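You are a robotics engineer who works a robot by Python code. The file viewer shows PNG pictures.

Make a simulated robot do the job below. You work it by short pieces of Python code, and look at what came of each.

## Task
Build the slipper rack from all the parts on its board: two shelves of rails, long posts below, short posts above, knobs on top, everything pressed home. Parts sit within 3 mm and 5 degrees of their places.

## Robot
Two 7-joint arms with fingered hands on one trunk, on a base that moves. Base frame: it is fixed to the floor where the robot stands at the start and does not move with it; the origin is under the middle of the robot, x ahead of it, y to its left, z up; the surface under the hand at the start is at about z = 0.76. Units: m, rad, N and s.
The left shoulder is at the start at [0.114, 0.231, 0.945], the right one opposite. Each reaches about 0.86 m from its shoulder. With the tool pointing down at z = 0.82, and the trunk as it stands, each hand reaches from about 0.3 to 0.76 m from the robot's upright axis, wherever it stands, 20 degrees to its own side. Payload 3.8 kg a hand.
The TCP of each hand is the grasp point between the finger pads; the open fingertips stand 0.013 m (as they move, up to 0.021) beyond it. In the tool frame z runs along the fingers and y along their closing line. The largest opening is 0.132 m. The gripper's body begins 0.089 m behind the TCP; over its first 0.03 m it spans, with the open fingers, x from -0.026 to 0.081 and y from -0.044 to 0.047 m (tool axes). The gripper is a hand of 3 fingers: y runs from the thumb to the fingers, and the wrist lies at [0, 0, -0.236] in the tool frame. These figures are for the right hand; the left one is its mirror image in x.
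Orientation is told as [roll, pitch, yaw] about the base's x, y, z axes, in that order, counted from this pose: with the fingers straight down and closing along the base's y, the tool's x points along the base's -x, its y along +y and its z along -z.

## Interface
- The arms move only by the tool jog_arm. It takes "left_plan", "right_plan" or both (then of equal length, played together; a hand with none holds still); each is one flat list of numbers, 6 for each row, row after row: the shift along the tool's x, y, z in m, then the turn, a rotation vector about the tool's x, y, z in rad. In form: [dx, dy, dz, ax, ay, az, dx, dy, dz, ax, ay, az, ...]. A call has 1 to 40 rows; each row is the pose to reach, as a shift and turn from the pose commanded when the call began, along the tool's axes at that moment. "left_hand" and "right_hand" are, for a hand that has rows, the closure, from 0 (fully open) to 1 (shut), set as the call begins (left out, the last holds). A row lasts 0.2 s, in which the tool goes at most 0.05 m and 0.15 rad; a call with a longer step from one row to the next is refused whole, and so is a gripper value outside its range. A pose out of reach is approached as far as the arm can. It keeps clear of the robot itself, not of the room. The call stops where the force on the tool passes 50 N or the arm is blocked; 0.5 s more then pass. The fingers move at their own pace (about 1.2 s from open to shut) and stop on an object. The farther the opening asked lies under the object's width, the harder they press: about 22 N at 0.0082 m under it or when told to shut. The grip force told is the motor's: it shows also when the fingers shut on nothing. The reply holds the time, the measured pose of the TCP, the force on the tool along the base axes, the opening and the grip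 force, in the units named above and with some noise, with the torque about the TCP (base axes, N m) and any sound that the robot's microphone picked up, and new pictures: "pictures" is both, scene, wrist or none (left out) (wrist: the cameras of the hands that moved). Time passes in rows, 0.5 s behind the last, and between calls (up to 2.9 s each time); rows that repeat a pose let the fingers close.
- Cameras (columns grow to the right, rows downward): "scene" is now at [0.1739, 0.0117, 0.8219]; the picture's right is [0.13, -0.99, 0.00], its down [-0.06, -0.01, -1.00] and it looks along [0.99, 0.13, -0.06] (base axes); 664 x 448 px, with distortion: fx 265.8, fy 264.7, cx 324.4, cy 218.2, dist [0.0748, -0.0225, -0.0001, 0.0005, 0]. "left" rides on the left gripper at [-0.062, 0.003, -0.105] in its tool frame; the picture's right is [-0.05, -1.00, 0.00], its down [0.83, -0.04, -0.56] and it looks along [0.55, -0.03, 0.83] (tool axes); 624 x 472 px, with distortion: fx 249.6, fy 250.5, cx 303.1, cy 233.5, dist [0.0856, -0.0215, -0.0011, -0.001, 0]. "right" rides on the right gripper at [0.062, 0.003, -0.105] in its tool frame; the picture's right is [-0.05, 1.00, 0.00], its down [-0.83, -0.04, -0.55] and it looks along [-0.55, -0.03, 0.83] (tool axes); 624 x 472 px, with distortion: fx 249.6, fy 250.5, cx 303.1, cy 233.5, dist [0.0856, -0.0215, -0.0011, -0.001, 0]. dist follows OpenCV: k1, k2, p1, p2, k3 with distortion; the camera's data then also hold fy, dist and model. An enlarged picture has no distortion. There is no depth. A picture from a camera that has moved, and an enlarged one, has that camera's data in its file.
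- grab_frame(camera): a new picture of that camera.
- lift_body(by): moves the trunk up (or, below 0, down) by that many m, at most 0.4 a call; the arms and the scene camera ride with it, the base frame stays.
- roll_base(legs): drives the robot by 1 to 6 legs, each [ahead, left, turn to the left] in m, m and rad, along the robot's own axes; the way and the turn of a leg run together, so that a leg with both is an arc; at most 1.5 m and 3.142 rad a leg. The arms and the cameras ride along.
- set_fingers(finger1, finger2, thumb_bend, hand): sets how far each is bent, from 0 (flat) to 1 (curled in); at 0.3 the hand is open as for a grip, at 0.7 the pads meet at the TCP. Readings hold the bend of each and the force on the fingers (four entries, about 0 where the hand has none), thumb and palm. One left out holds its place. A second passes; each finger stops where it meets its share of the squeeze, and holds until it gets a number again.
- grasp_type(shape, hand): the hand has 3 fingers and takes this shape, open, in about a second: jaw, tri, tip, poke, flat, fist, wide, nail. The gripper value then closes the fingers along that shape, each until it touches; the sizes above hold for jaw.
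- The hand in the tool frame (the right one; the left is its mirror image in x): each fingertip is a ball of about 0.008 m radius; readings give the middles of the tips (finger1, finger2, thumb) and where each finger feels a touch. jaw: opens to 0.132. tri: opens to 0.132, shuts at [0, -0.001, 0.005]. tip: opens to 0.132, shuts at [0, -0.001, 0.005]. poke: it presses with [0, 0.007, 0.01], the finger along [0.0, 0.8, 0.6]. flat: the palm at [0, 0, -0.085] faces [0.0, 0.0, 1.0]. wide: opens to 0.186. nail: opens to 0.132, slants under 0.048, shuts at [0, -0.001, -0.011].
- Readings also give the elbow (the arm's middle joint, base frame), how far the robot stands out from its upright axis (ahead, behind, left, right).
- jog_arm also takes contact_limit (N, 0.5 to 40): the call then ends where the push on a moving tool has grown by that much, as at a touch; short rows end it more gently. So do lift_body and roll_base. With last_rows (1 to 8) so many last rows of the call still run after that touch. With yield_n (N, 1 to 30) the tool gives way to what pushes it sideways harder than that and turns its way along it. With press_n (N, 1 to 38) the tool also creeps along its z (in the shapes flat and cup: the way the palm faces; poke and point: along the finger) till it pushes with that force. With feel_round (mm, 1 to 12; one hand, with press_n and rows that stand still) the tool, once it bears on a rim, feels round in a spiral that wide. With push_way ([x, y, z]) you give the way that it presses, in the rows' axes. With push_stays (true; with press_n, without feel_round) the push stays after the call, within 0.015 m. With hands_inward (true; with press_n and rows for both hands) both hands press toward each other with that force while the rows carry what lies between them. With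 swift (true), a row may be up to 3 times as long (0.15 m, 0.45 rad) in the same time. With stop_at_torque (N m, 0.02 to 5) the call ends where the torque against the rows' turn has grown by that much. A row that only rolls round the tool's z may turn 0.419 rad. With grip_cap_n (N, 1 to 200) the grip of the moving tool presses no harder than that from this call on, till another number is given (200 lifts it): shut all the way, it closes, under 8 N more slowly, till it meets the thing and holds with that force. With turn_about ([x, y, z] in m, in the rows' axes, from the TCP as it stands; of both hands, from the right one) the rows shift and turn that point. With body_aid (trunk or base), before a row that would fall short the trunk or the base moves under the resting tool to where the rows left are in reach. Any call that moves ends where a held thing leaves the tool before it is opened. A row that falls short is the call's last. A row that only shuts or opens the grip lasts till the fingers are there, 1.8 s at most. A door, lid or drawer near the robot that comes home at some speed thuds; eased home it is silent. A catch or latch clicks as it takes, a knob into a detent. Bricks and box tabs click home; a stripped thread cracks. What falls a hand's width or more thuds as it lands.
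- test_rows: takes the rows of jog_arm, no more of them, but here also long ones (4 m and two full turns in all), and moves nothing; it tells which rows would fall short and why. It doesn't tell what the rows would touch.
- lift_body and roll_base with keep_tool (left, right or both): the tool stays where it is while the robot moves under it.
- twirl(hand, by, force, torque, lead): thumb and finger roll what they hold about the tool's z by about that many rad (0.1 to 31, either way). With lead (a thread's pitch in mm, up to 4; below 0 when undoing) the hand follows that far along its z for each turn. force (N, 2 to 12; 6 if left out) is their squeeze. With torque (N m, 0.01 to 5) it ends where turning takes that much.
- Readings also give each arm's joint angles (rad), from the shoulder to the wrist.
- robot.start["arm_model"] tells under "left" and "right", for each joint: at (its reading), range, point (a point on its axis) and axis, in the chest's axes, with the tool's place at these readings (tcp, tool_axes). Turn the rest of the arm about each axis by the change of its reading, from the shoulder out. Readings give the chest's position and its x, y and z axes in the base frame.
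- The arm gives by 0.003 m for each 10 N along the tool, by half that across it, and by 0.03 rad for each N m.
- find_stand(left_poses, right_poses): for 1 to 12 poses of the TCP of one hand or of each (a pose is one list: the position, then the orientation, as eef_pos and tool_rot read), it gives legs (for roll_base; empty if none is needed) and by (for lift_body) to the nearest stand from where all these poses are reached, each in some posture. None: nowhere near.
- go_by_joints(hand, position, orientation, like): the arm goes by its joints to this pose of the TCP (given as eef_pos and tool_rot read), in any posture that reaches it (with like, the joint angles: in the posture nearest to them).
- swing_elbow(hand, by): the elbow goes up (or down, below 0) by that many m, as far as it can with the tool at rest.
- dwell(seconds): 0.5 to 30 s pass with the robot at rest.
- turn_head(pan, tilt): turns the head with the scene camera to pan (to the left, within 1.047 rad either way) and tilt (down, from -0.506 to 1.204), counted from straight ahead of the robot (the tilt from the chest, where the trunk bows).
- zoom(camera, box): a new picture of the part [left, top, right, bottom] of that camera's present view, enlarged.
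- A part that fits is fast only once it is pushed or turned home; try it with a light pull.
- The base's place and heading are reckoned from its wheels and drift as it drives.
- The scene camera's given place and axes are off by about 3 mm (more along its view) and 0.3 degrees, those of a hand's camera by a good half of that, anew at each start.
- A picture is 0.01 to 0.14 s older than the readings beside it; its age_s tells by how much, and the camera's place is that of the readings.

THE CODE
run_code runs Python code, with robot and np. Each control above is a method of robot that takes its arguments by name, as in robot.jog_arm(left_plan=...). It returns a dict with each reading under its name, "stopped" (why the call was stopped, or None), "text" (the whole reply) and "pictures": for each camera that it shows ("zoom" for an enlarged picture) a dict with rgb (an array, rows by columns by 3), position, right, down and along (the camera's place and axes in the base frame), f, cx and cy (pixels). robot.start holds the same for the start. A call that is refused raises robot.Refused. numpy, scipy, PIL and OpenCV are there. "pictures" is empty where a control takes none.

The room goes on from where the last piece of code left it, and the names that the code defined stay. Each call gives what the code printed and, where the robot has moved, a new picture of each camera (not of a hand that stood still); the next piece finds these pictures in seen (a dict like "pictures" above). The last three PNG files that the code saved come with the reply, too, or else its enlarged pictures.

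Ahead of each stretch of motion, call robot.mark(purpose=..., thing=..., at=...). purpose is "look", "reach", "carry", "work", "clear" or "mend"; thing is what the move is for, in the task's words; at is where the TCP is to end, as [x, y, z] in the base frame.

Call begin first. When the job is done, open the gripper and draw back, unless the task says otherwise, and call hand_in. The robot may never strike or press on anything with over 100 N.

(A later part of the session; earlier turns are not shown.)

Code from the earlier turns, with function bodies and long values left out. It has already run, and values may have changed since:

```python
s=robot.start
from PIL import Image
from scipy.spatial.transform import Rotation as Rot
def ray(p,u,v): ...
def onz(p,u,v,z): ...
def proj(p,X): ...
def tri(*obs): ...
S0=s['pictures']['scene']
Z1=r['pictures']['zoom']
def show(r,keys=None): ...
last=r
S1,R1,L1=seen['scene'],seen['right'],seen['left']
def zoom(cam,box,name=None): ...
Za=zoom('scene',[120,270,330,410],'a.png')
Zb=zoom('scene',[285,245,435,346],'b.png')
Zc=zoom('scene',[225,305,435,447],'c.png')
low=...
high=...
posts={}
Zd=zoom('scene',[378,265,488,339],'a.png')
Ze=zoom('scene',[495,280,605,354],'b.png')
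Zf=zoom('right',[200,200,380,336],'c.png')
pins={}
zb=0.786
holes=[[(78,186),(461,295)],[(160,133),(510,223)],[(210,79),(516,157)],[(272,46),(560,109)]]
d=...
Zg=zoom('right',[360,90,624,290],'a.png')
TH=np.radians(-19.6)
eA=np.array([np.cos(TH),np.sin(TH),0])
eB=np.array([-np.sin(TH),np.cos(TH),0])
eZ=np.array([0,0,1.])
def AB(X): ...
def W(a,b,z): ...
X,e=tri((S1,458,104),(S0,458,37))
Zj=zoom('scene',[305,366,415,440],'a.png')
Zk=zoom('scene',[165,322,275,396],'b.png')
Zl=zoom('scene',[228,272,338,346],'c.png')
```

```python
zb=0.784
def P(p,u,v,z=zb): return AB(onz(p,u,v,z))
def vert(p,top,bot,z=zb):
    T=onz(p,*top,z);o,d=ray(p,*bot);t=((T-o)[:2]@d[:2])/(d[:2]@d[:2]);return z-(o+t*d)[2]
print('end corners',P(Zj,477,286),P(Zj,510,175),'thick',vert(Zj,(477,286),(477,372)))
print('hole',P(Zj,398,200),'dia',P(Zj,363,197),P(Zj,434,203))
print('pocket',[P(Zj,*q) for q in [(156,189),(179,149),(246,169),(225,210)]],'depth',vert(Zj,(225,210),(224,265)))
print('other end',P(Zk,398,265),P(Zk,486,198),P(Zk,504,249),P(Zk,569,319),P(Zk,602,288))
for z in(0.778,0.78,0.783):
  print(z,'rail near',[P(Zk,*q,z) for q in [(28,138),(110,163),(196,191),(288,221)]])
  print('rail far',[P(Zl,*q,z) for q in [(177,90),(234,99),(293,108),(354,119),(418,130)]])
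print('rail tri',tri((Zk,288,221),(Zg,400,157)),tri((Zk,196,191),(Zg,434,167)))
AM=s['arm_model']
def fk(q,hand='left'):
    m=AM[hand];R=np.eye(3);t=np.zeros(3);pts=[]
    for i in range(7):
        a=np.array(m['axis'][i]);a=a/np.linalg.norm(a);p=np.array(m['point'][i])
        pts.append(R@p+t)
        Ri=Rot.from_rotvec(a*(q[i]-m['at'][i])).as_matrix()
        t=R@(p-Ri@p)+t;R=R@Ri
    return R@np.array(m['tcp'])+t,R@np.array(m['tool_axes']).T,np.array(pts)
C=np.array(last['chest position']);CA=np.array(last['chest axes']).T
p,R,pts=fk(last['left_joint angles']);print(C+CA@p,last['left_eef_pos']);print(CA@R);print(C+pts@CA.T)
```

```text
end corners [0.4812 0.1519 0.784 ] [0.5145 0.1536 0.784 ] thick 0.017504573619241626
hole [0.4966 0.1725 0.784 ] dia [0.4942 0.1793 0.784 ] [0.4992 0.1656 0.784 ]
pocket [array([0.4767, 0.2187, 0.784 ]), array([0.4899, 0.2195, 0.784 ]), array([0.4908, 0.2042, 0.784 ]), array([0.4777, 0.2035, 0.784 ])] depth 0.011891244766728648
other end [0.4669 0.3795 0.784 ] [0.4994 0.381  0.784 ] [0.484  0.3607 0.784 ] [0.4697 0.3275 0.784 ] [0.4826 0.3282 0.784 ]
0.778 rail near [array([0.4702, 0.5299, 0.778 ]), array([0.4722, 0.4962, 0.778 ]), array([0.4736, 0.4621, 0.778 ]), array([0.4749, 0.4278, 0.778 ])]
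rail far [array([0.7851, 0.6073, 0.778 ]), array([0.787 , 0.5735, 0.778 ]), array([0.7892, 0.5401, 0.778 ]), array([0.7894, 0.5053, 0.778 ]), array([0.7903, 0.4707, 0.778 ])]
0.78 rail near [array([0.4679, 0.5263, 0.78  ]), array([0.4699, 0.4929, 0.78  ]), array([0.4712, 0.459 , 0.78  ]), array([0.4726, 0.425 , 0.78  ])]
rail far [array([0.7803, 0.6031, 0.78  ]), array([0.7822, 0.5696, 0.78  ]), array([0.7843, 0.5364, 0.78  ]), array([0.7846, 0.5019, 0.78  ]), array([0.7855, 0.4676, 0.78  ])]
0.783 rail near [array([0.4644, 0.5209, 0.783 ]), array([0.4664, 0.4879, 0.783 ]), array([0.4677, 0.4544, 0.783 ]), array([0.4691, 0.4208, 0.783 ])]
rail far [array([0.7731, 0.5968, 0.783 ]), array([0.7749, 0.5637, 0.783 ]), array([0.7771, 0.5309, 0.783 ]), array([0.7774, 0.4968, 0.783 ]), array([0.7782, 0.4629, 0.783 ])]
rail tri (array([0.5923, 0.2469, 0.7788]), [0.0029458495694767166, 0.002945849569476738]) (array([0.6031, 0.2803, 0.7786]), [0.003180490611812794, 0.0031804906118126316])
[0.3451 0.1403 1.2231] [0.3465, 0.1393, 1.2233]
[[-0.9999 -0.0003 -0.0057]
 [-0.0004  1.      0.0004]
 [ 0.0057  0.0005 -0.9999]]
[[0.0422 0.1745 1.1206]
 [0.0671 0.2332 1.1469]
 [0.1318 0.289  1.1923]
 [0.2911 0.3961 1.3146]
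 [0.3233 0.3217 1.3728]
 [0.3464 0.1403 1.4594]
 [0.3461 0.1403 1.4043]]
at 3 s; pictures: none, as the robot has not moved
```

```python
R00=np.diag([-1.,1,-1])
def Rt(rpy): return Rot.from_euler('xyz',rpy).as_matrix()@R00
def rpy(R): return Rot.from_matrix(R@R00).as_euler('xyz')
Rr=Rt(last['right_tool_rot']);pr=np.array(last['right_eef_pos'])
for n,(u,v,x) in {'f dist':(495,187,.022),'f mid':(531,238,.024),'t dist':(125,229,.011),'t mid':(106,278,.013),'tip':(466,187,.012),'ttip':(151,224,0)}.items():
    o,d=ray(R1,u,v);o=Rr.T@(o-pr);d=Rr.T@d;print(n,o+d*(x-o[0])/d[0])
def ORI(h,t=0,side=0):
    # tool x heads h deg from the table's depth axis; z leans t deg toward tool x, and side deg toward tool y
    return Rot.from_euler('z',TH+np.radians(h)+np.pi).as_matrix()@R00@Rot.from_euler('y',np.radians(t)).as_matrix()@Rot.from_euler('x',-np.radians(side)).as_matrix()
from scipy.optimize import least_squares
RNG=np.array(AM['left']['range'])
def chest_at(A0,B0,psi,C0=C,CA0=CA):
    Rb=Rot.from_euler('z',TH-np.radians(psi)).as_matrix()
    return W(A0,B0,0)+Rb@C0,Rb@CA0
def ik(Pw,Rw,ch,q0,w=0.003):
    c,ca=ch;p=ca.T@(Pw-c);R=ca.T@Rw
    def f(q):
        a,b,_=fk(q);return np.r_[a-p,0.2*Rot.from_matrix(b@R.T).as_rotvec(),w*(q-q0)]
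    so=least_squares(f,np.clip(q0,RNG[:,0]+.031,RNG[:,1]-.031),bounds=(RNG[:,0]+.03,RNG[:,1]-.03))
    q=so.x;pts=c+fk(q)[2]@ca.T
    return q,np.linalg.norm(so.fun[:6]),pts
tests={'pickL4':(0.785,0.252,0.862,-90,15),'pickL1':(0.78,0.394,0.862,-90,15),'pickL1 h0':(0.78,0.394,0.862,0,15),'FL':(1.066,0.227,0.874,10,15),'FR':(1.064,-0.107,0.874,-10,15),
'FLtop':(1.066,0.227,1.045,10,20),'FRtop':(1.064,-0.107,1.045,-10,20),'NL':(0.87,0.226,0.874,10,15),
'bar1':(0.49,0.266,0.778,-90,0),'bar1b':(0.49,0.266,0.778,90,0),'bar4':(0.66,0.26,0.778,-90,0),'barL':(0.968,0.226,1.03,0,0),'barR':(0.968,-0.107,1.03,0,0),'barRb':(0.968,-0.107,1.03,-180,0),
'rail6':(0.625,0.58,0.78,0,0),'rail1':(0.635,0.41,0.78,0,0),'railplace':(1.02,0.06,1.02,-90,0)}
q0=np.array([1.6,0.8,-0.9,1.2,-0.8,1.5,0])
for st in [(0.28,-0.11,30),(0.30,-0.13,20)]:
    ch=chest_at(*st);print(st)
    for k,(a,b,z,h,t) in tests.items():
        q,e,pts=ik(W(a,b,z),ORI(h,t),ch,q0)
        print('%10s e=%.4f'%(k,e),q.round(2),'elb',AB(pts[3]).round(2),'d %.3f'%np.linalg.norm(pts[5]-pts[1]))
```

```text
f dist [ 0.022   0.0651 -0.0252]
f mid [ 0.024   0.0528 -0.0573]
t dist [ 0.011  -0.069  -0.0233]
t mid [ 0.013  -0.0559 -0.0529]
tip [ 0.012   0.0706 -0.0026]
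ttip [ 0.     -0.0746 -0.0013]
(0.28, -0.11, 30)
    pickL4 e=0.0001 [ 1.25  2.3  -1.68  1.88 -0.78  0.84 -0.02] elb [0.55 0.34 1.27] d 0.414
    pickL1 e=0.0001 [ 1.34  2.25 -1.98  1.42 -0.51  1.03 -0.54] elb [0.56 0.34 1.26] d 0.509
 pickL1 h0 e=0.0002 [ 0.81  2.4  -1.69  1.85 -0.36  0.38  0.96] elb [0.55 0.31 1.32] d 0.422
        FL e=0.0002 [ 1.32  1.61 -1.25  1.01 -1.39  1.12  2.02] elb [0.71 0.26 1.16] d 0.571
        FR e=0.0002 [ 1.61  1.09 -1.22  1.03 -1.71  1.29  2.24] elb [0.78 0.1  1.12] d 0.569
     FLtop e=0.0002 [ 1.55  1.72 -1.05  1.05 -1.58  1.45  2.02] elb [0.7  0.27 1.2 ] d 0.567
     FRtop e=0.0002 [ 1.86  1.18 -1.15  1.07 -1.73  1.53  2.23] elb [0.77 0.11 1.2 ] d 0.564
        NL e=0.0004 [ 1.2   2.19 -1.42  2.   -1.51  0.79  2.48] elb [0.58 0.33 1.26] d 0.386
      bar1 e=0.0178 [ 1.17  2.51 -2.54  2.48  0.47 -0.2  -1.91] elb [0.47 0.34 1.3 ] d 0.258
     bar1b e=0.0175 [ 1.2   2.54 -2.54  2.48 -2.47  0.23 -2.1 ] elb [0.46 0.34 1.3 ] d 0.258
      bar4 e=0.0006 [-0.06  2.37 -1.02  2.31 -0.69 -0.01  0.02] elb [0.64 0.24 1.31] d 0.306
      barL e=0.0001 [ 1.51  1.8  -1.07  1.15 -1.36  1.73  1.86] elb [0.68 0.28 1.21] d 0.553
      barR e=0.0002 [ 1.92  1.2  -1.27  1.15 -1.42  1.75  2.5 ] elb [0.77 0.11 1.21] d 0.552
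     barRb e=0.0001 [ 1.87  1.19 -1.18  1.16 -1.47  1.79 -0.64] elb [0.77 0.11 1.2 ] d 0.552
     rail6 e=0.0002 [ 0.36  1.9  -2.1   1.2   0.69  0.86 -0.05] elb [0.62 0.34 1.19] d 0.545
     rail1 e=0.0002 [ 0.77  2.28 -1.99  1.94 -0.23  0.29  0.7 ] elb [0.57 0.32 1.29] d 0.400
 railplace e=0.0000 [ 1.77  1.41 -1.19  0.98 -1.48  1.76  0.52] elb [0.75 0.18 1.2 ] d 0.575
(0.3, -0.13, 20)
    pickL4 e=0.0001 [ 1.21  2.13 -1.47  1.85 -0.9   0.91  0.09] elb [0.54 0.36 1.25] d 0.420
    pickL1 e=0.0001 [ 1.19  2.11 -1.68  1.41 -0.61  1.07 -0.45] elb [0.54 0.36 1.24] d 0.511
 pickL1 h0 e=0.0003 [ 0.81  2.3  -1.45  1.83 -0.74  0.47  1.3 ] elb [0.52 0.33 1.3 ] d 0.425
        FL e=0.0002 [ 1.47  1.39 -1.24  0.93 -1.52  1.19  2.  ] elb [0.71 0.25 1.14] d 0.581
        FR e=0.0002 [ 1.73  0.87 -1.31  0.91 -1.68  1.27  2.18] elb [0.77 0.09 1.13] d 0.583
     FLtop e=0.0002 [ 1.72  1.49 -1.1   0.98 -1.65  1.49  2.  ] elb [0.7  0.26 1.2 ] d 0.575
     FRtop e=0.0002 [ 1.97  0.96 -1.25  0.96 -1.68  1.49  2.19] elb [0.76 0.1  1.2 ] d 0.577
        NL e=0.0003 [ 1.22  1.99 -1.26  1.96 -1.58  0.94  2.49] elb [0.58 0.35 1.23] d 0.395
      bar1 e=0.0192 [ 1.36  2.54 -2.41  2.48 -2.07  0.43  0.61] elb [0.4  0.35 1.28] d 0.258
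     bar1b e=0.0192 [ 1.36  2.54 -2.42  2.48 -2.08  0.44 -2.52] elb [0.4  0.35 1.28] d 0.258
      bar4 e=0.0003 [ 1.09  2.19 -1.69  2.3  -1.71  0.6   0.78] elb [0.52 0.36 1.26] d 0.308
      barL e=0.0001 [ 1.69  1.58 -1.13  1.09 -1.45  1.78  1.86] elb [0.68 0.28 1.2 ] d 0.561
      barR e=0.0002 [ 2.02  0.99 -1.36  1.06 -1.38  1.72  2.45] elb [0.76 0.1  1.22] d 0.565
     barRb e=0.0001 [ 1.96  0.97 -1.24  1.06 -1.46  1.77 -0.69] elb [0.76 0.1  1.2 ] d 0.565
     rail6 e=0.0001 [ 0.71  1.97 -2.03  1.19  0.14  0.76  0.28] elb [0.56 0.36 1.21] d 0.546
     rail1 e=0.0003 [ 0.62  2.24 -1.62  1.93 -0.61  0.35  1.07] elb [0.53 0.34 1.29] d 0.401
 railplace e=0.0000 [ 1.89  1.18 -1.28  0.88 -1.48  1.75  0.48] elb [0.75 0.17 1.2 ] d 0.586
at 3 s; pictures: none, as the robot has not moved
```

```python
def arc_leg(cur,tgt):
    x,y,h=cur;X,Y,H=tgt;th=H-h
    d=np.array([[np.cos(h),np.sin(h)],[-np.sin(h),np.cos(h)]])@np.array([X-x,Y-y])
    if abs(th)<1e-4: return [float(d[0]),float(d[1]),0.]
    V=np.array([[np.sin(th)/th,-(1-np.cos(th))/th],[(1-np.cos(th))/th,np.sin(th)/th]])
    v=np.linalg.solve(V,d);return [float(v[0]),float(v[1]),float(th)]
# more pictures of the parts from here, for later fits
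Zm=zoom('scene',[125,315,235,389]);Zn=zoom('scene',[225,325,335,399]);Zo=zoom('scene',[330,300,440,374]);Zp=zoom('scene',[290,245,400,319])
PSI=28
tg=W(0.205,-0.14,0)
robot.mark(purpose='reach',thing='stand for the slipper rack parts',at=list(W(0.576,-0.18,1.27)))
r=robot.lift_body(by=0.045);show(r)
leg=arc_leg(r['robot x, y, heading'],[tg[0],tg[1],TH-np.radians(PSI)]);print(leg)
r=robot.roll_base(legs=[leg]);show(r);last=r
print(AB(np.r_[r['robot x, y, heading'][:2],0]))
```

```text
stopped : None
time_s : 4.2
left_eef_pos : [0.3468, 0.1386, 1.2679]
left_tool_rot : [-0.003, 0.004, 0.002]
right_eef_pos : [0.4704, -0.1836, 1.2441]
right_tool_rot : [-0.003, 0.002, 0.0]
trunk travel left (down, up) : [-0.47, 0.012]
robot x, y, heading : [0.0016, -0.0005, -0.003]
stands out : [0.522, 0.28, 0.461, 0.446]
chest position : [-0.0062, -0.0007, 1.1749]
chest axes : [[0.9842, 0.0, -0.1769], [0.0, 1.0, 0.0], [0.1769, 0.0, 0.9842]]
head pan, tilt : [0.129, 0.063]
[0.2194356408374647, -0.1281049668147375, -0.8277767239493009]
stopped : stopped in leg 1: the robot was blocked (the scanner: something stands in the base's way); the commanded pose is now the measured one
time_s : 10.7
left_eef_pos : [0.4864, -0.2733, 1.2692]
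left_tool_rot : [-0.001, -0.004, -0.683]
right_eef_pos : [0.3766, -0.6005, 1.2466]
right_tool_rot : [-0.003, -0.002, -0.686]
trunk travel left (down, up) : [-0.471, 0.011]
robot x, y, heading : [0.1296, -0.1606, -0.687]
stands out : [0.518, 0.28, 0.461, 0.447]
chest position : [0.1262, -0.1579, 1.1743]
chest axes : [[0.7617, -0.6239, -0.1749], [0.6337, 0.7736, 0.0], [0.1353, -0.1108, 0.9846]]
head pan, tilt : [0.129, 0.063]
[ 0.176  -0.1078  0.    ]
at 11 s; pictures: scene, right, left, 036_zoom.png, 037_zoom.png, 038_zoom.png
```

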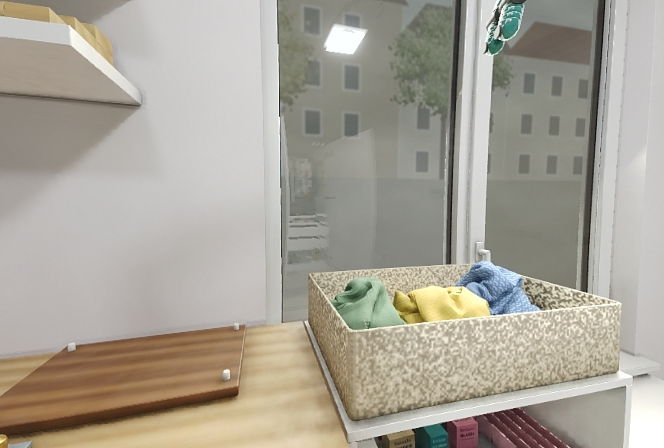

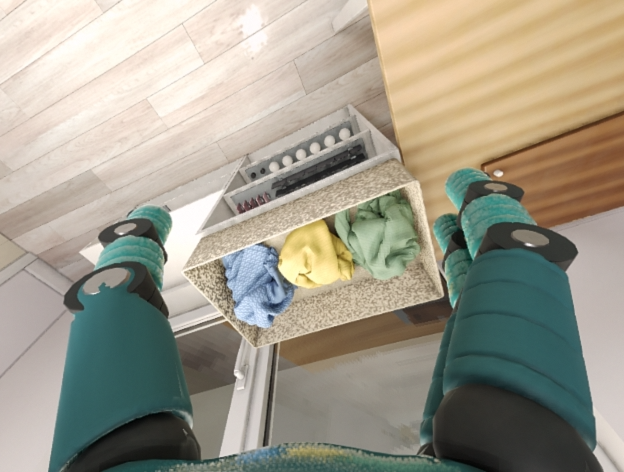

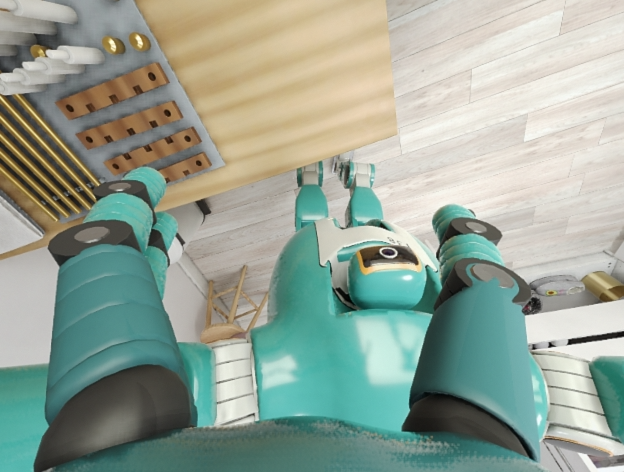

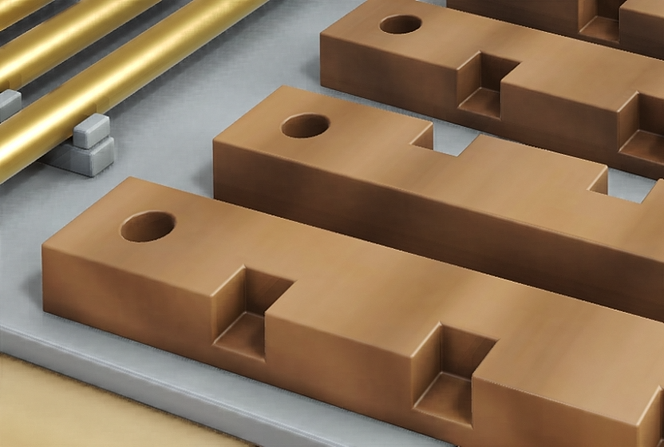

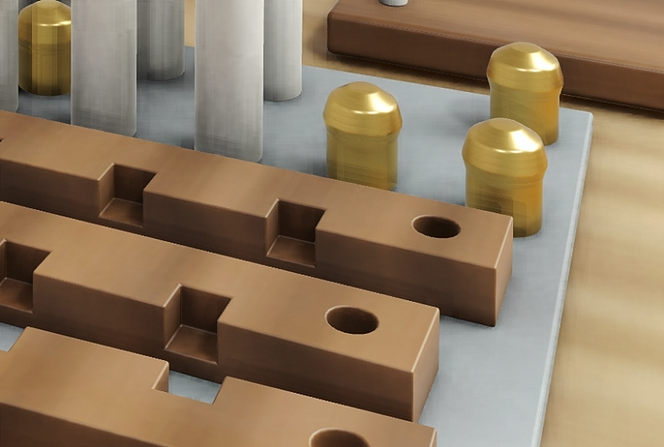

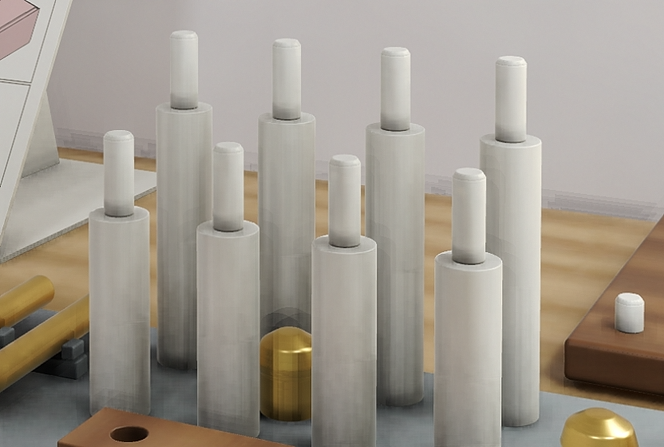

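```python
L2=seen['left'];S2=seen['scene'];R2=seen['right']
Zq=zoom('left',[0,0,240,181],'a.png')
Zr=zoom('left',[270,110,450,246],'b.png')
def chest_lift(l):
    x=np.sqrt(0.257-l);xs=np.sqrt([0.012,0.057,0.257])
    cx=np.polyval(np.polyfit(xs,[-0.0078,0.0218,0.0673],2),x);b=np.radians(np.polyval(np.polyfit(xs,[10.2,20.2,36.7],2),x))
    return np.array([cx,0,0.929+l]),Rot.from_euler('y',b).as_matrix()
def ik2(Pw,Rw,ch):
    best=None
    for q0 in ([1.6,1.1,-1.1,1.2,-1.2,1.3,1],[1.5,1.4,-1.5,2.0,-1,1,0]):
        q,e,pts=ik(Pw,Rw,ch,np.array(q0,float))
        if best is None or e<best[1]-1e-4: best=(q,e,pts)
    return best
tests={'pickL4':(0.785,0.252,0.862,-90,28),'pickL1':(0.78,0.394,0.862,-90,28),'pickL1b':(0.78,0.394,0.862,45,28),'FL':(1.066,0.227,0.874,15,28),'FR':(1.064,-0.107,0.874,-15,28),
'FLtop':(1.066,0.227,1.045,15,28),'NL':(0.87,0.226,0.874,15,28),
'bar1':(0.49,0.266,0.778,-90,10),'bar1up':(0.49,0.266,0.83,-90,10),'bar4':(0.66,0.26,0.778,-90,10),'barL':(0.968,0.226,1.03,0,10),'barR':(0.968,-0.107,1.03,0,10),
'rail6':(0.625,0.58,0.78,0,0),'rail1':(0.635,0.41,0.78,0,0),'railplace':(1.02,0.06,1.02,-90,0)}
for st,l in [((0.165,-0.09,45),0.2),((0.19,-0.05,50),0.2),((0.165,-0.09,35),0.18)]:
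    ch=chest_at(*st,*chest_lift(l));print(st,l,'leg dist %.3f'%np.hypot(st[0]-.426,st[1]+.225))
    for k,(a,b,z,h,t) in tests.items():
        q,e,pts=ik2(W(a,b,z),ORI(h,t),ch)
        print('%10s e=%.4f'%(k,e),q.round(2),'elb',AB(pts[3]).round(2),'d %.3f'%np.linalg.norm(pts[5]-pts[1]))
```

```text
(0.165, -0.09, 45) 0.2 leg dist 0.294
    pickL4 e=0.0002 [ 2.18  2.46 -2.33  1.28 -0.84  1.28 -0.2 ] elb [0.5  0.33 1.17] d 0.533
    pickL1 e=0.0004 [-0.03  1.72 -1.57  0.51  0.68  1.64 -0.97] elb [0.6  0.28 1.14] d 0.615
   pickL1b e=0.0002 [ 0.24  2.34 -1.5   1.82 -2.8  -0.01 -1.77] elb [0.58 0.2  1.32] d 0.429
        FL e=0.0001 [ 1.12  1.66 -1.35  0.67 -1.16  0.83  1.94] elb [0.67 0.18 1.15] d 0.605
        FR e=0.0001 [ 1.46  1.33 -1.26  0.84 -1.6   0.95  2.01] elb [0.7  0.07 1.13] d 0.590
     FLtop e=0.0001 [ 1.57  1.71 -1.24  0.51 -1.52  1.25  1.83] elb [0.67 0.16 1.2 ] d 0.615
        NL e=0.0002 [-0.03  2.42 -0.96  1.83 -2.83 -0.03 -1.98] elb [0.6  0.15 1.33] d 0.425
      bar1 e=0.0002 [ 0.73  2.29 -2.33  2.29 -1.94 -0.35  0.85] elb [0.54 0.25 1.3 ] d 0.310
    bar1up e=0.0002 [ 0.45  2.43 -2.13  2.36 -2.18 -0.45  1.09] elb [0.53 0.21 1.34] d 0.292
      bar4 e=0.0002 [ 1.7   2.53 -2.37  1.9  -1.12  0.69  0.08] elb [0.46 0.33 1.23] d 0.410
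      barL e=0.0000 [ 1.45  1.92 -1.26  0.78 -1.25  1.5   1.62] elb [0.63 0.21 1.22] d 0.596
      barR e=0.0001 [ 1.81  1.42 -1.25  0.95 -1.58  1.63  2.31] elb [0.69 0.07 1.2 ] d 0.578
     rail6 e=0.0002 [-0.32  1.62 -1.69  0.78  0.89  1.11  0.15] elb [0.56 0.31 1.13] d 0.596
     rail1 e=0.0001 [ 1.6   2.52 -2.51  1.61 -0.88  0.64  1.23] elb [0.46 0.32 1.24] d 0.473
 railplace e=0.0192 [ 1.84  1.34 -1.4   0.2  -1.48  1.68  0.05] elb [0.7  0.05 1.2 ] d 0.623
(0.19, -0.05, 50) 0.2 leg dist 0.294
    pickL4 e=0.0002 [ 1.81  2.54 -2.25  1.52 -0.62  1.08 -0.26] elb [0.53 0.34 1.22] d 0.490
    pickL1 e=0.0003 [ 0.31  1.89 -2.14  0.98  0.87  1.53 -1.23] elb [0.66 0.26 1.19] d 0.576
   pickL1b e=0.0001 [ 0.51  2.41 -1.78  1.99 -2.79  0.1  -1.84] elb [0.59 0.22 1.33] d 0.388
        FL e=0.0002 [ 1.13  1.89 -1.56  1.05 -1.16  0.68  2.18] elb [0.68 0.22 1.2 ] d 0.566
        FR e=0.0002 [ 1.38  1.48 -1.23  1.09 -1.68  0.95  2.23] elb [0.73 0.11 1.14] d 0.561
     FLtop e=0.0001 [ 1.41  2.01 -1.3   0.96 -1.39  1.16  2.08] elb [0.66 0.23 1.23] d 0.577
        NL e=0.0002 [ 0.17  2.45 -1.17  2.02 -2.82  0.09 -2.  ] elb [0.62 0.17 1.34] d 0.381
      bar1 e=0.0003 [ 0.74  2.22 -2.54  2.4  -1.59 -0.5   0.45] elb [0.61 0.26 1.28] d 0.280
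    bar1up e=0.0002 [ 0.64  2.48 -2.43  2.47 -2.03 -0.39  0.83] elb [0.56 0.24 1.35] d 0.262
      bar4 e=0.0001 [ 1.36  2.49 -2.34  2.07 -0.86  0.4  -0.07] elb [0.53 0.32 1.28] d 0.369
      barL e=0.0001 [ 1.42  2.16 -1.38  1.12 -1.14  1.39  1.78] elb [0.63 0.26 1.25] d 0.557
      barR e=0.0001 [ 1.74  1.55 -1.19  1.16 -1.56  1.64  2.47] elb [0.73 0.11 1.21] d 0.551
     rail6 e=0.0003 [-0.4   1.67 -1.73  1.09  1.09  1.06 -0.08] elb [0.62 0.31 1.15] d 0.560
     rail1 e=0.0004 [ 1.13  2.34 -2.54  1.8   0.08  0.37  0.5 ] elb [0.57 0.29 1.28] d 0.431
 railplace e=0.0004 [ 1.75  1.52 -1.29  0.46 -1.49  1.75  0.23] elb [0.73 0.1  1.2 ] d 0.617
(0.165, -0.09, 35) 0.18 leg dist 0.294
    pickL4 e=0.0002 [ 1.59  2.13 -1.96  1.35 -0.43  1.12 -0.32] elb [0.52 0.32 1.21] d 0.521
    pickL1 e=0.0003 [ 0.61  1.85 -1.61  0.64  0.2   1.54 -0.81] elb [0.57 0.31 1.15] d 0.608
   pickL1b e=0.0014 [ 0.35  2.38 -1.22  1.82 -1.34  0.25  2.97] elb [0.53 0.25 1.31] d 0.428
        FL e=0.0001 [ 1.44  1.44 -1.28  0.54 -1.46  0.98  1.94] elb [0.66 0.18 1.11] d 0.613
        FR e=0.0001 [ 1.71  1.03 -1.32  0.57 -1.61  1.02  1.88] elb [0.69 0.05 1.11] d 0.611
     FLtop e=0.0034 [ 1.94  1.37 -1.39  0.2  -1.6   1.29  1.71] elb [0.67 0.13 1.19] d 0.623
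        NL e=0.0003 [ 1.39  2.13 -1.52  1.83 -1.76  0.77  2.73] elb [0.53 0.31 1.23] d 0.425
      bar1 e=0.0001 [ 1.11  2.54 -2.2   2.37 -0.97  0.23 -0.17] elb [0.41 0.32 1.3 ] d 0.289
    bar1up e=0.0048 [ 0.14  2.54 -1.63  2.42  0.98  0.49 -1.95] elb [0.52 0.21 1.34] d 0.276
      bar4 e=0.0001 [ 1.29  2.29 -1.92  1.97 -0.9   0.58  0.06] elb [0.48 0.33 1.25] d 0.394
      barL e=0.0001 [ 1.79  1.64 -1.2   0.64 -1.54  1.64  1.63] elb [0.64 0.21 1.19] d 0.607
      barR e=0.0001 [ 2.04  1.09 -1.34  0.65 -1.59  1.65  2.19] elb [0.68 0.04 1.2 ] d 0.606
     rail6 e=0.0003 [ 0.28  1.85 -1.95  0.94  0.61  1.01  0.23] elb [0.55 0.33 1.15] d 0.579
     rail1 e=0.0001 [ 1.3   2.33 -2.14  1.72 -0.78  0.6   1.27] elb [0.46 0.34 1.25] d 0.451
 railplace e=0.0322 [ 2.    1.15 -1.43  0.19 -1.51  1.65  0.1 ] elb [0.68 0.06 1.19] d 0.623
at 11 s; pictures: a.png, b.png
```

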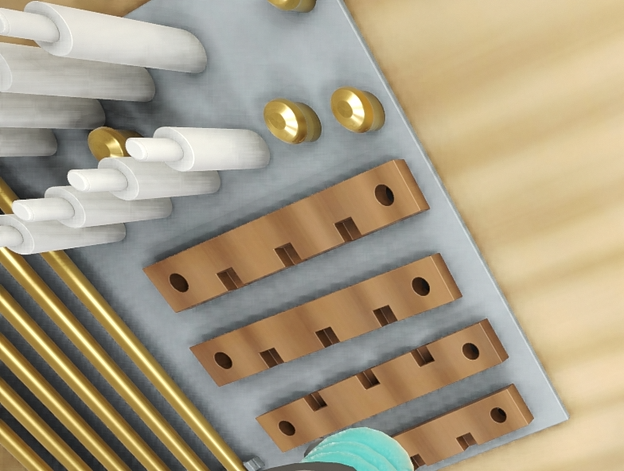

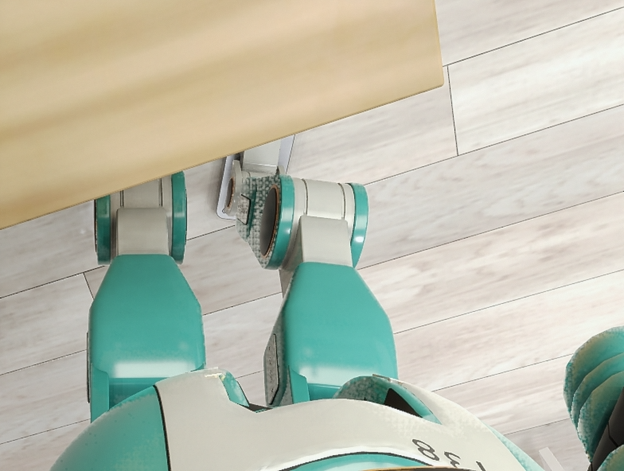

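```python
def OR(h,t=0,side=0):
    # right hand: camera looks toward heading h (deg from table depth axis); z leans t deg that way, and side deg toward the fingers (+y)
    return Rot.from_euler('z',TH+np.radians(h)).as_matrix()@R00@Rot.from_euler('y',-np.radians(t)).as_matrix()@Rot.from_euler('x',-np.radians(side)).as_matrix()
def ik(Pw,Rw,ch,q0,w=0.003,hand='right'):
    c,ca=ch;p=ca.T@(Pw-c);R=ca.T@Rw
    def f(q):
        a,b,_=fk(q,hand);return np.r_[a-p,0.2*Rot.from_matrix(b@R.T).as_rotvec(),w*(q-q0)]
    so=least_squares(f,np.clip(q0,RNG[:,0]+.031,RNG[:,1]-.031),bounds=(RNG[:,0]+.03,RNG[:,1]-.03))
    q=so.x;pts=c+fk(q,hand)[2]@ca.T
    return q,np.linalg.norm(so.fun[:6]),pts
tests={'pickL4':(0.785,0.252,0.862,90,22,0),'pickL1':(0.78,0.394,0.862,90,22,0),'FL':(1.066,0.227,0.874,25,22,0),'FR':(1.064,-0.107,0.874,0,22,0),
'FLtop':(1.066,0.227,1.045,25,25,0),'NL':(0.87,0.226,0.874,25,10,0),'NR':(0.87,-0.107,0.874,0,10,0),
'bar1':(0.49,0.266,0.778,-90,15,0),'bar1up':(0.49,0.266,0.85,-90,15,0),'bar1+':(0.49,0.266,0.778,90,0,0),'bar2':(0.545,0.26,0.778,90,15,0),'bar4':(0.66,0.26,0.778,90,0,0),'barL':(0.968,0.226,1.03,0,15,0),'barR':(0.968,-0.107,1.03,0,0,0),
'rail6':(0.625,0.58,0.78,0,0,25),'rail1':(0.635,0.41,0.78,0,0,15),'railplace':(1.02,0.06,1.02,-90,0,10),'railplace2':(1.02,0.06,1.02,90,0,-10)}
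print(last['right_joint angles'])
for st,l in [((0.28,0.045,-45),0.245),((0.28,0.045,-45),0.2)]:
    ch=chest_at(*st,*chest_lift(l));print(st,l,'leg dist %.3f'%np.hypot(st[0]-.426,st[1]+.225))
    for k,(a,b,z,h,t,sd) in tests.items():
        q,e,pts=ik(W(a,b,z),OR(h,t,sd),ch,np.array([1.7,1.0,-1.2,1.3,1.8,-1.4,0.]))
        print('%10s e=%.4f'%(k,e),q.round(2),'elb',AB(pts[3]).round(2),'d %.3f'%np.linalg.norm(pts[5]-pts[1]))
```

```text
[2.093, 1.021, -1.173, 1.353, 1.96, -2.011, -0.656]
(0.28, 0.045, -45) 0.245 leg dist 0.307
    pickL4 e=0.0001 [ 1.35  1.23 -1.4   1.85  1.42 -0.88 -1.39] elb [ 0.8  -0.12  1.18] d 0.420
    pickL1 e=0.0001 [ 1.47  0.81 -1.38  1.37  1.48 -0.97 -1.47] elb [0.77 0.01 1.15] d 0.518
        FL e=0.0002 [ 1.45  0.94 -1.41  0.79  1.5  -1.01 -1.  ] elb [ 0.79 -0.02  1.16] d 0.595
        FR e=0.0001 [ 1.19  1.7  -1.52  1.41  1.55 -0.8  -0.67] elb [ 0.75 -0.25  1.23] d 0.511
     FLtop e=0.0001 [ 1.69  1.09 -1.37  0.93  1.5  -1.25 -0.98] elb [ 0.79 -0.05  1.24] d 0.581
        NL e=0.0000 [ 1.47  1.13 -1.43  1.58  1.43 -1.22 -0.41] elb [ 0.8  -0.08  1.19] d 0.479
        NR e=0.0001 [ 1.27  1.99 -1.64  2.08  1.45 -0.89 -0.33] elb [ 0.7  -0.31  1.28] d 0.364
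      bar1 e=0.0002 [ 1.46  0.35 -1.54  1.66  1.46 -1.49  2.41] elb [0.69 0.12 1.09] d 0.461
    bar1up e=0.0002 [ 1.71  0.42 -1.6   1.77  1.7  -1.41  2.45] elb [0.7  0.13 1.17] d 0.438
     bar1+ e=0.0000 [ 1.52  0.48 -1.66  1.93  1.25 -1.25 -0.52] elb [0.72 0.1  1.12] d 0.402
      bar2 e=0.0001 [ 1.41  0.73 -1.66  2.13  0.89 -1.11 -0.48] elb [0.76 0.02 1.11] d 0.354
      bar4 e=0.0001 [ 1.45  0.81 -1.6   1.77  1.36 -1.17 -1.04] elb [0.77 0.01 1.14] d 0.438
      barL e=0.0000 [ 1.73  1.1  -1.4   1.2   1.52 -1.51 -0.31] elb [ 0.79 -0.05  1.25] d 0.546
      barR e=0.0001 [ 1.48  1.86 -1.38  1.46  1.87 -1.51 -0.86] elb [ 0.72 -0.28  1.27] d 0.502
     rail6 e=0.0035 [ 1.54 -0.12 -1.4   0.23  1.59 -0.82 -0.17] elb [0.56 0.2  1.09] d 0.623
     rail1 e=0.0001 [ 1.4   0.53 -1.43  1.43  1.22 -1.07  0.48] elb [0.73 0.08 1.09] d 0.507
 railplace e=0.0001 [ 1.58  1.45 -1.35  1.27  1.64 -1.47  0.96] elb [ 0.78 -0.17  1.25] d 0.535
railplace2 e=0.0001 [ 1.55  1.45 -1.32  1.27  1.62 -1.48 -2.18] elb [ 0.78 -0.17  1.24] d 0.534
(0.28, 0.045, -45) 0.2 leg dist 0.307
    pickL4 e=0.0001 [ 1.5   1.39 -1.26  2.02  1.44 -0.99 -1.33] elb [ 0.81 -0.13  1.14] d 0.380
    pickL1 e=0.0001 [ 1.66  0.97 -1.31  1.58  1.45 -1.07 -1.36] elb [0.81 0.01 1.12] d 0.479
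        FL e=0.0001 [ 1.63  1.18 -1.36  1.1   1.44 -1.11 -0.86] elb [ 0.82 -0.05  1.14] d 0.559
        FR e=0.0001 [ 1.38  1.9  -1.49  1.55  1.59 -0.85 -0.69] elb [ 0.75 -0.26  1.21] d 0.484
     FLtop e=0.0001 [ 1.89  1.25 -1.29  1.1   1.46 -1.38 -0.93] elb [ 0.81 -0.06  1.21] d 0.559
        NL e=0.0000 [ 1.63  1.29 -1.31  1.75  1.45 -1.35 -0.36] elb [ 0.82 -0.09  1.15] d 0.442
        NR e=0.0001 [ 1.47  2.22 -1.59  2.19  1.55 -0.96 -0.42] elb [ 0.67 -0.32  1.25] d 0.337
      bar1 e=0.0002 [ 1.68  0.44 -1.49  1.84  1.53 -1.55  2.55] elb [0.72 0.15 1.06] d 0.422
    bar1up e=0.0002 [ 1.97  0.51 -1.57  1.92  1.79 -1.42  2.56] elb [0.72 0.16 1.16] d 0.405
     bar1+ e=0.0001 [ 1.7   0.55 -1.55  2.1   1.28 -1.38 -0.41] elb [0.74 0.12 1.08] d 0.362
      bar2 e=0.0001 [ 1.58  0.82 -1.55  2.31  0.94 -1.27 -0.42] elb [0.79 0.04 1.07] d 0.307
      bar4 e=0.0001 [ 1.62  0.94 -1.49  1.97  1.37 -1.3  -0.94] elb [0.8  0.01 1.1 ] d 0.393
      barL e=0.0000 [ 1.92  1.24 -1.3   1.34  1.51 -1.64 -0.27] elb [ 0.81 -0.05  1.21] d 0.524
      barR e=0.0001 [ 1.66  2.01 -1.28  1.51  1.88 -1.64 -0.86] elb [ 0.72 -0.28  1.24] d 0.492
     rail6 e=0.0001 [ 1.73  0.22 -1.4   0.87  1.34 -0.93  0.29] elb [0.66 0.19 1.06] d 0.587
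     rail1 e=0.0001 [ 1.58  0.66 -1.34  1.65  1.19 -1.21  0.59] elb [0.77 0.08 1.06] d 0.464
 railplace e=0.0001 [ 1.75  1.6  -1.23  1.38  1.63 -1.6   0.98] elb [ 0.79 -0.17  1.21] d 0.516
railplace2 e=0.0001 [ 1.73  1.6  -1.2   1.38  1.62 -1.61 -2.16] elb [ 0.79 -0.17  1.21] d 0.516
at 11 s; pictures: none, as the robot has not moved
```

```python
cur=last['robot x, y, heading']
p1=W(0.17,-0.03,0);p2=W(0.275,0.045,0)
l1=arc_leg(cur,[p1[0],p1[1],TH+np.radians(20)])
l2=arc_leg([p1[0],p1[1],TH+np.radians(20)],[p2[0],p2[1],TH+np.radians(45)])
print(l1,l2)
robot.mark(purpose='reach',thing='stand in front of the slipper rack',at=list(W(0.735,0.245,1.245)))
r=robot.roll_base(legs=[l1,l2]);show(r);last=r
print(AB(np.r_[r['robot x, y, heading'][:2],0]),np.degrees(r['robot x, y, heading'][2]-TH))
```

```text
[-0.00592076327184934, 0.07941619785991964, 0.6939813170079774] [0.12988143962261914, 0.006892445603150201, 0.4363323129985824]
stopped : None
time_s : 14.6
left_eef_pos : [0.5422, 0.2062, 1.2676]
left_tool_rot : [-0.001, -0.001, 0.403]
right_eef_pos : [0.7814, -0.0426, 1.2463]
right_tool_rot : [-0.002, -0.002, 0.401]
trunk travel left (down, up) : [-0.471, 0.011]
robot x, y, heading : [0.2812, -0.0563, 0.404]
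stands out : [0.519, 0.28, 0.461, 0.446]
chest position : [0.2709, -0.0602, 1.1748]
chest axes : [[0.9065, 0.384, -0.1757], [-0.3901, 0.9208, -0.0002], [0.1617, 0.0688, 0.9844]]
head pan, tilt : [0.129, 0.063]
[0.2838 0.0413 0.    ] 42.74749492328526
at 15 s; pictures: scene, right, left
```

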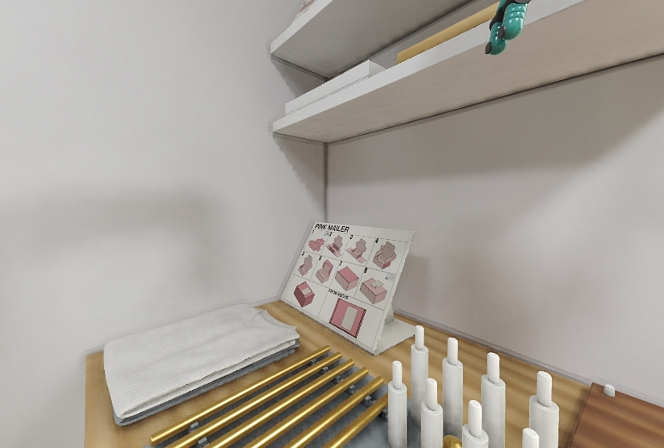

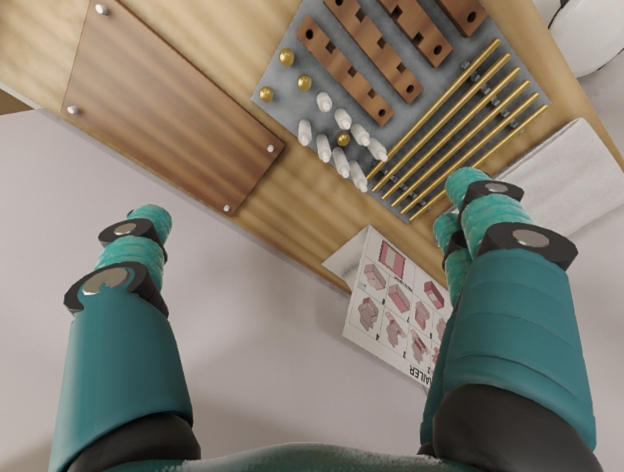

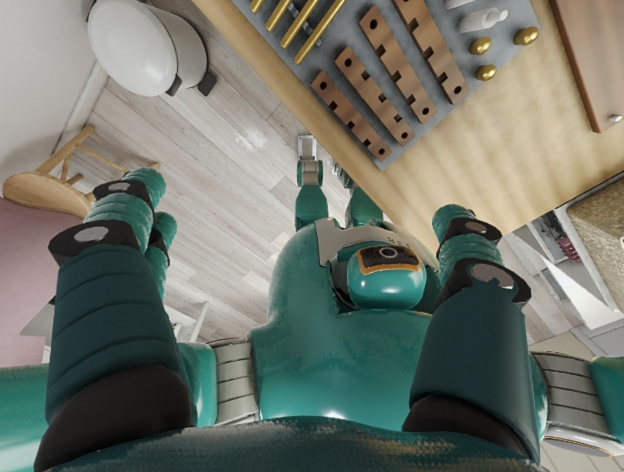

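```python
S3,R3,L3=seen['scene'],seen['right'],seen['left']
ps=np.array([np.r_[p['position'],p['along'],p['right']] for p in [robot.grab_frame(camera='right')['pictures']['right'] for i in range(6)]])
print(ps.std(0))
A1=zoom('right',[245,42,395,196],'a.png')
A2=zoom('right',[195,130,315,221],'b.png')
A3=zoom('right',[20,0,180,121],'c.png')
A4=zoom('left',[300,0,480,170])
A5=zoom('left',[440,0,624,139])
A6=zoom('right',[290,0,500,159])
A7=zoom('right',[360,30,560,230])
```

```text
[0. 0. 0. 0. 0. 0. 0. 0. 0.]
at 15 s; pictures: a.png, b.png, c.png
```

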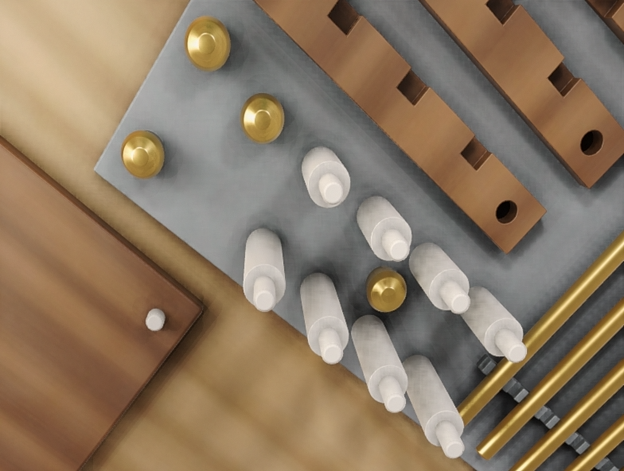

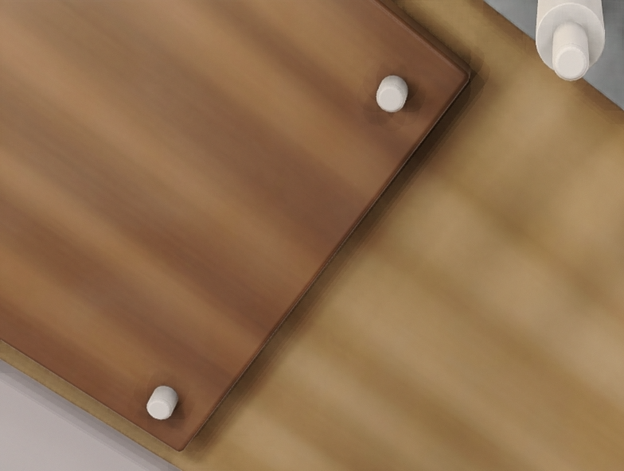

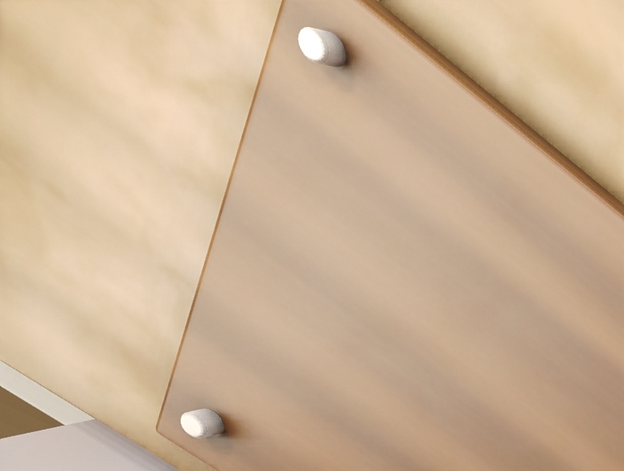

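```python
Image.fromarray(A4['rgb']).save('a.png');Image.fromarray(A5['rgb']).save('b.png');Image.fromarray(A7['rgb']).save('c.png')
```

```text
at 15 s; pictures: a.png, b.png, c.png
```

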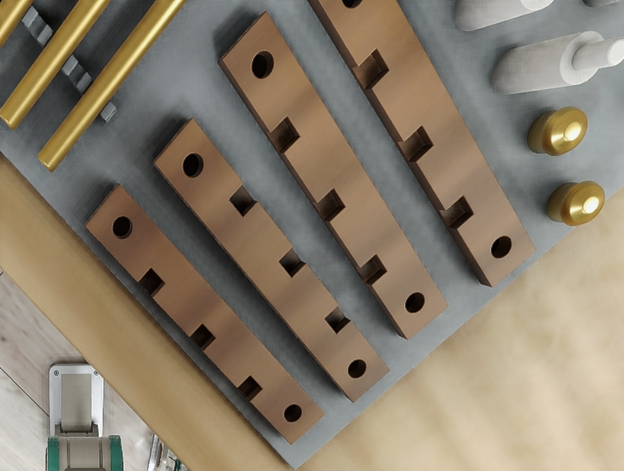

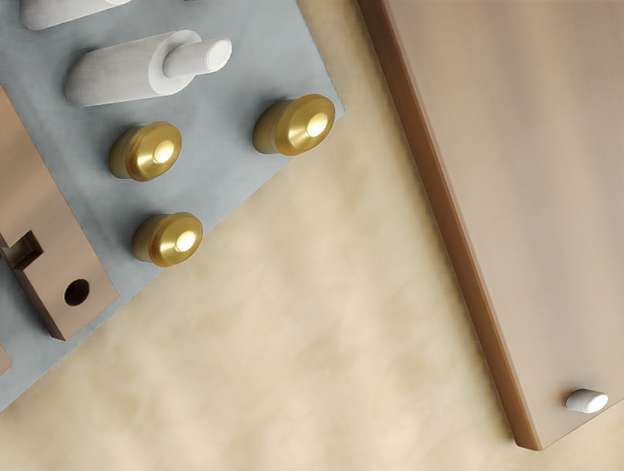

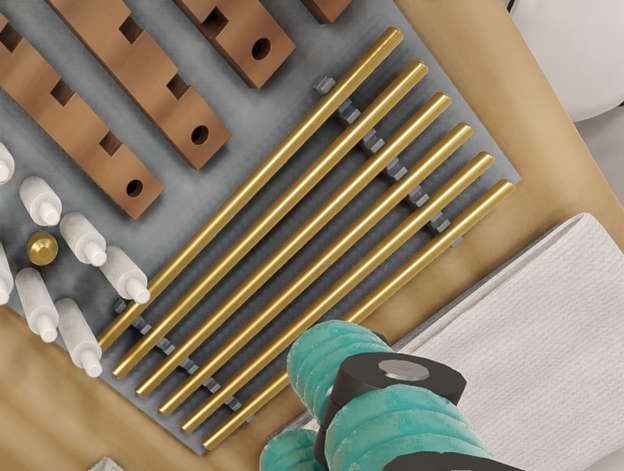

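```python
robot.mark(purpose='look',thing='posts and the rack board',at=[0.7814,-0.0426,1.2])
r=robot.lift_body(by=-0.045);show(r)
r=robot.turn_head(pan=-0.72,tilt=0.42);last=r
S4=r['pictures']['scene'];print({k:v for k,v in S4.items() if k!='rgb'})
g=robot.grab_frame(camera='right');print(g.keys());print(g['text'])
R4=g['pictures']['right']
```

```text
stopped : None
time_s : 15.8
left_eef_pos : [0.5411, 0.2069, 1.2242]
left_tool_rot : [-0.004, 0.0, 0.401]
right_eef_pos : [0.7799, -0.0436, 1.2026]
right_tool_rot : [0.0, -0.002, 0.401]
trunk travel left (down, up) : [-0.426, 0.056]
robot x, y, heading : [0.2813, -0.0563, 0.404]
stands out : [0.517, 0.28, 0.466, 0.463]
chest position : [0.2987, -0.0484, 1.131]
chest axes : [[0.8676, 0.3678, -0.3346], [-0.3903, 0.9207, 0.0], [0.3081, 0.1306, 0.9423]]
head pan, tilt : [0.129, 0.063]
{'position': array([ 0.4608, -0.0455,  1.0027]), 'right': array([-0.3138, -0.9495,  0.    ]), 'down': array([-0.3874,  0.128 , -0.913 ]), 'along': array([ 0.8668, -0.2865, -0.408 ]), 'f': 265.8, 'cx': 324.4, 'cy': 218.2, 'fy': 264.7, 'dist': array([ 0.0748, -0.0225, -0.0001,  0.0005,  0.    ]), 'model': 'radial', 'age_s': 0.024}
dict_keys(['stopped', 'text', 'taken', 'pictures'])
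taken
at 17 s; pictures: scene, right, left
```

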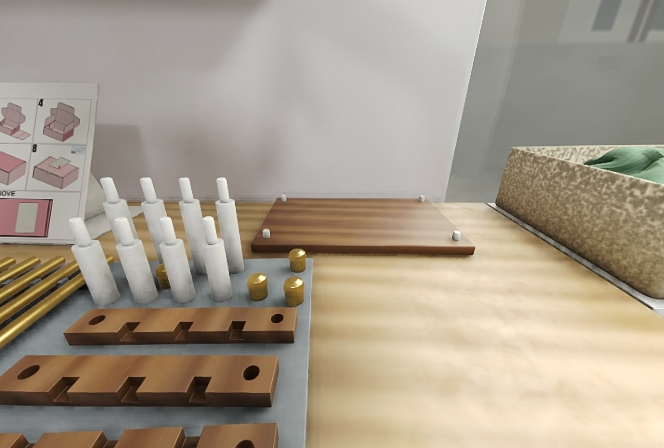

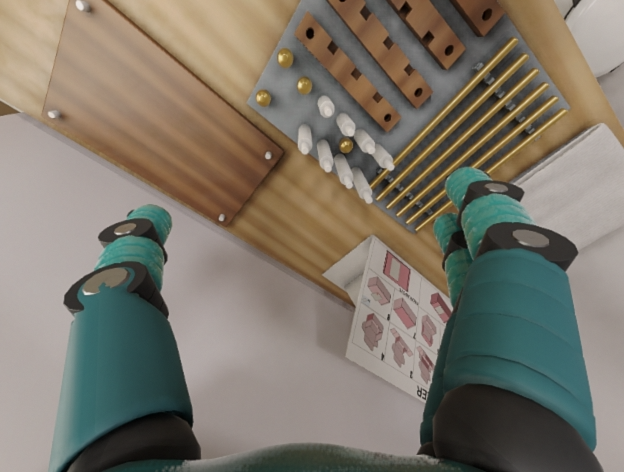

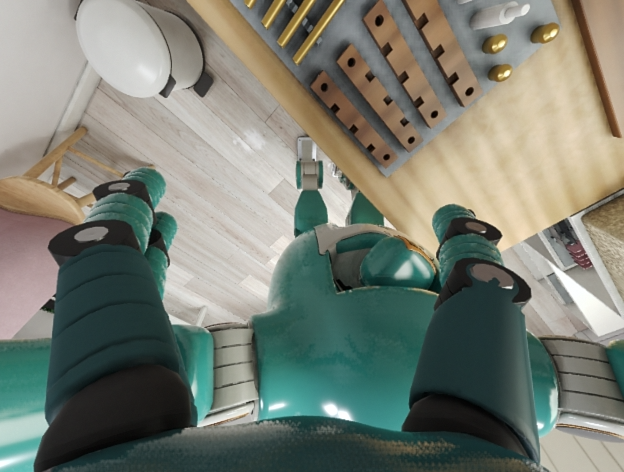

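```python
B1=zoom('scene',[55,165,265,315],'a.png')
B2=zoom('scene',[225,185,345,310],'b.png')
B3=zoom('scene',[385,182,495,256],'c.png')
B4=zoom('scene',[40,290,320,447])
B5=zoom('scene',[235,182,345,256])
```

```text
at 17 s; pictures: a.png, b.png, c.png
```

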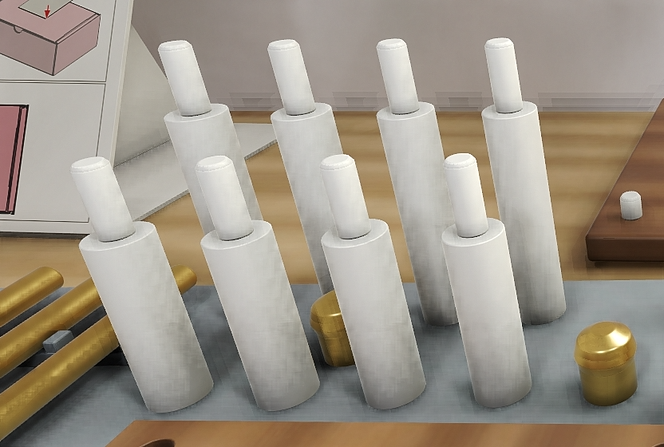

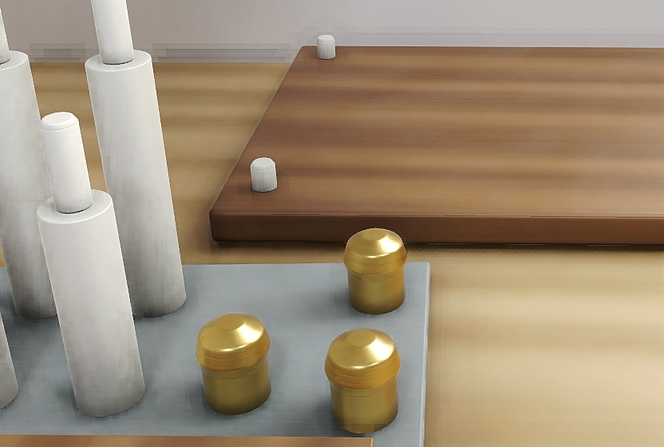

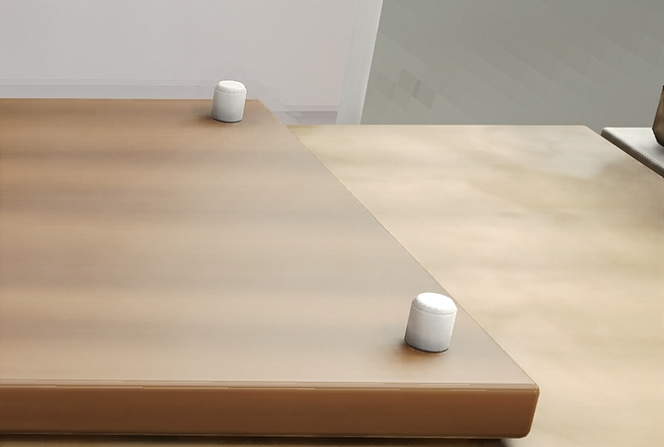

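```python
Image.fromarray(B4['rgb']).save('a.png');Image.fromarray(B5['rgb']).save('b.png');Image.fromarray(A6['rgb']).save('c.png')
```

```text
at 17 s; pictures: a.png, b.png, c.png
```

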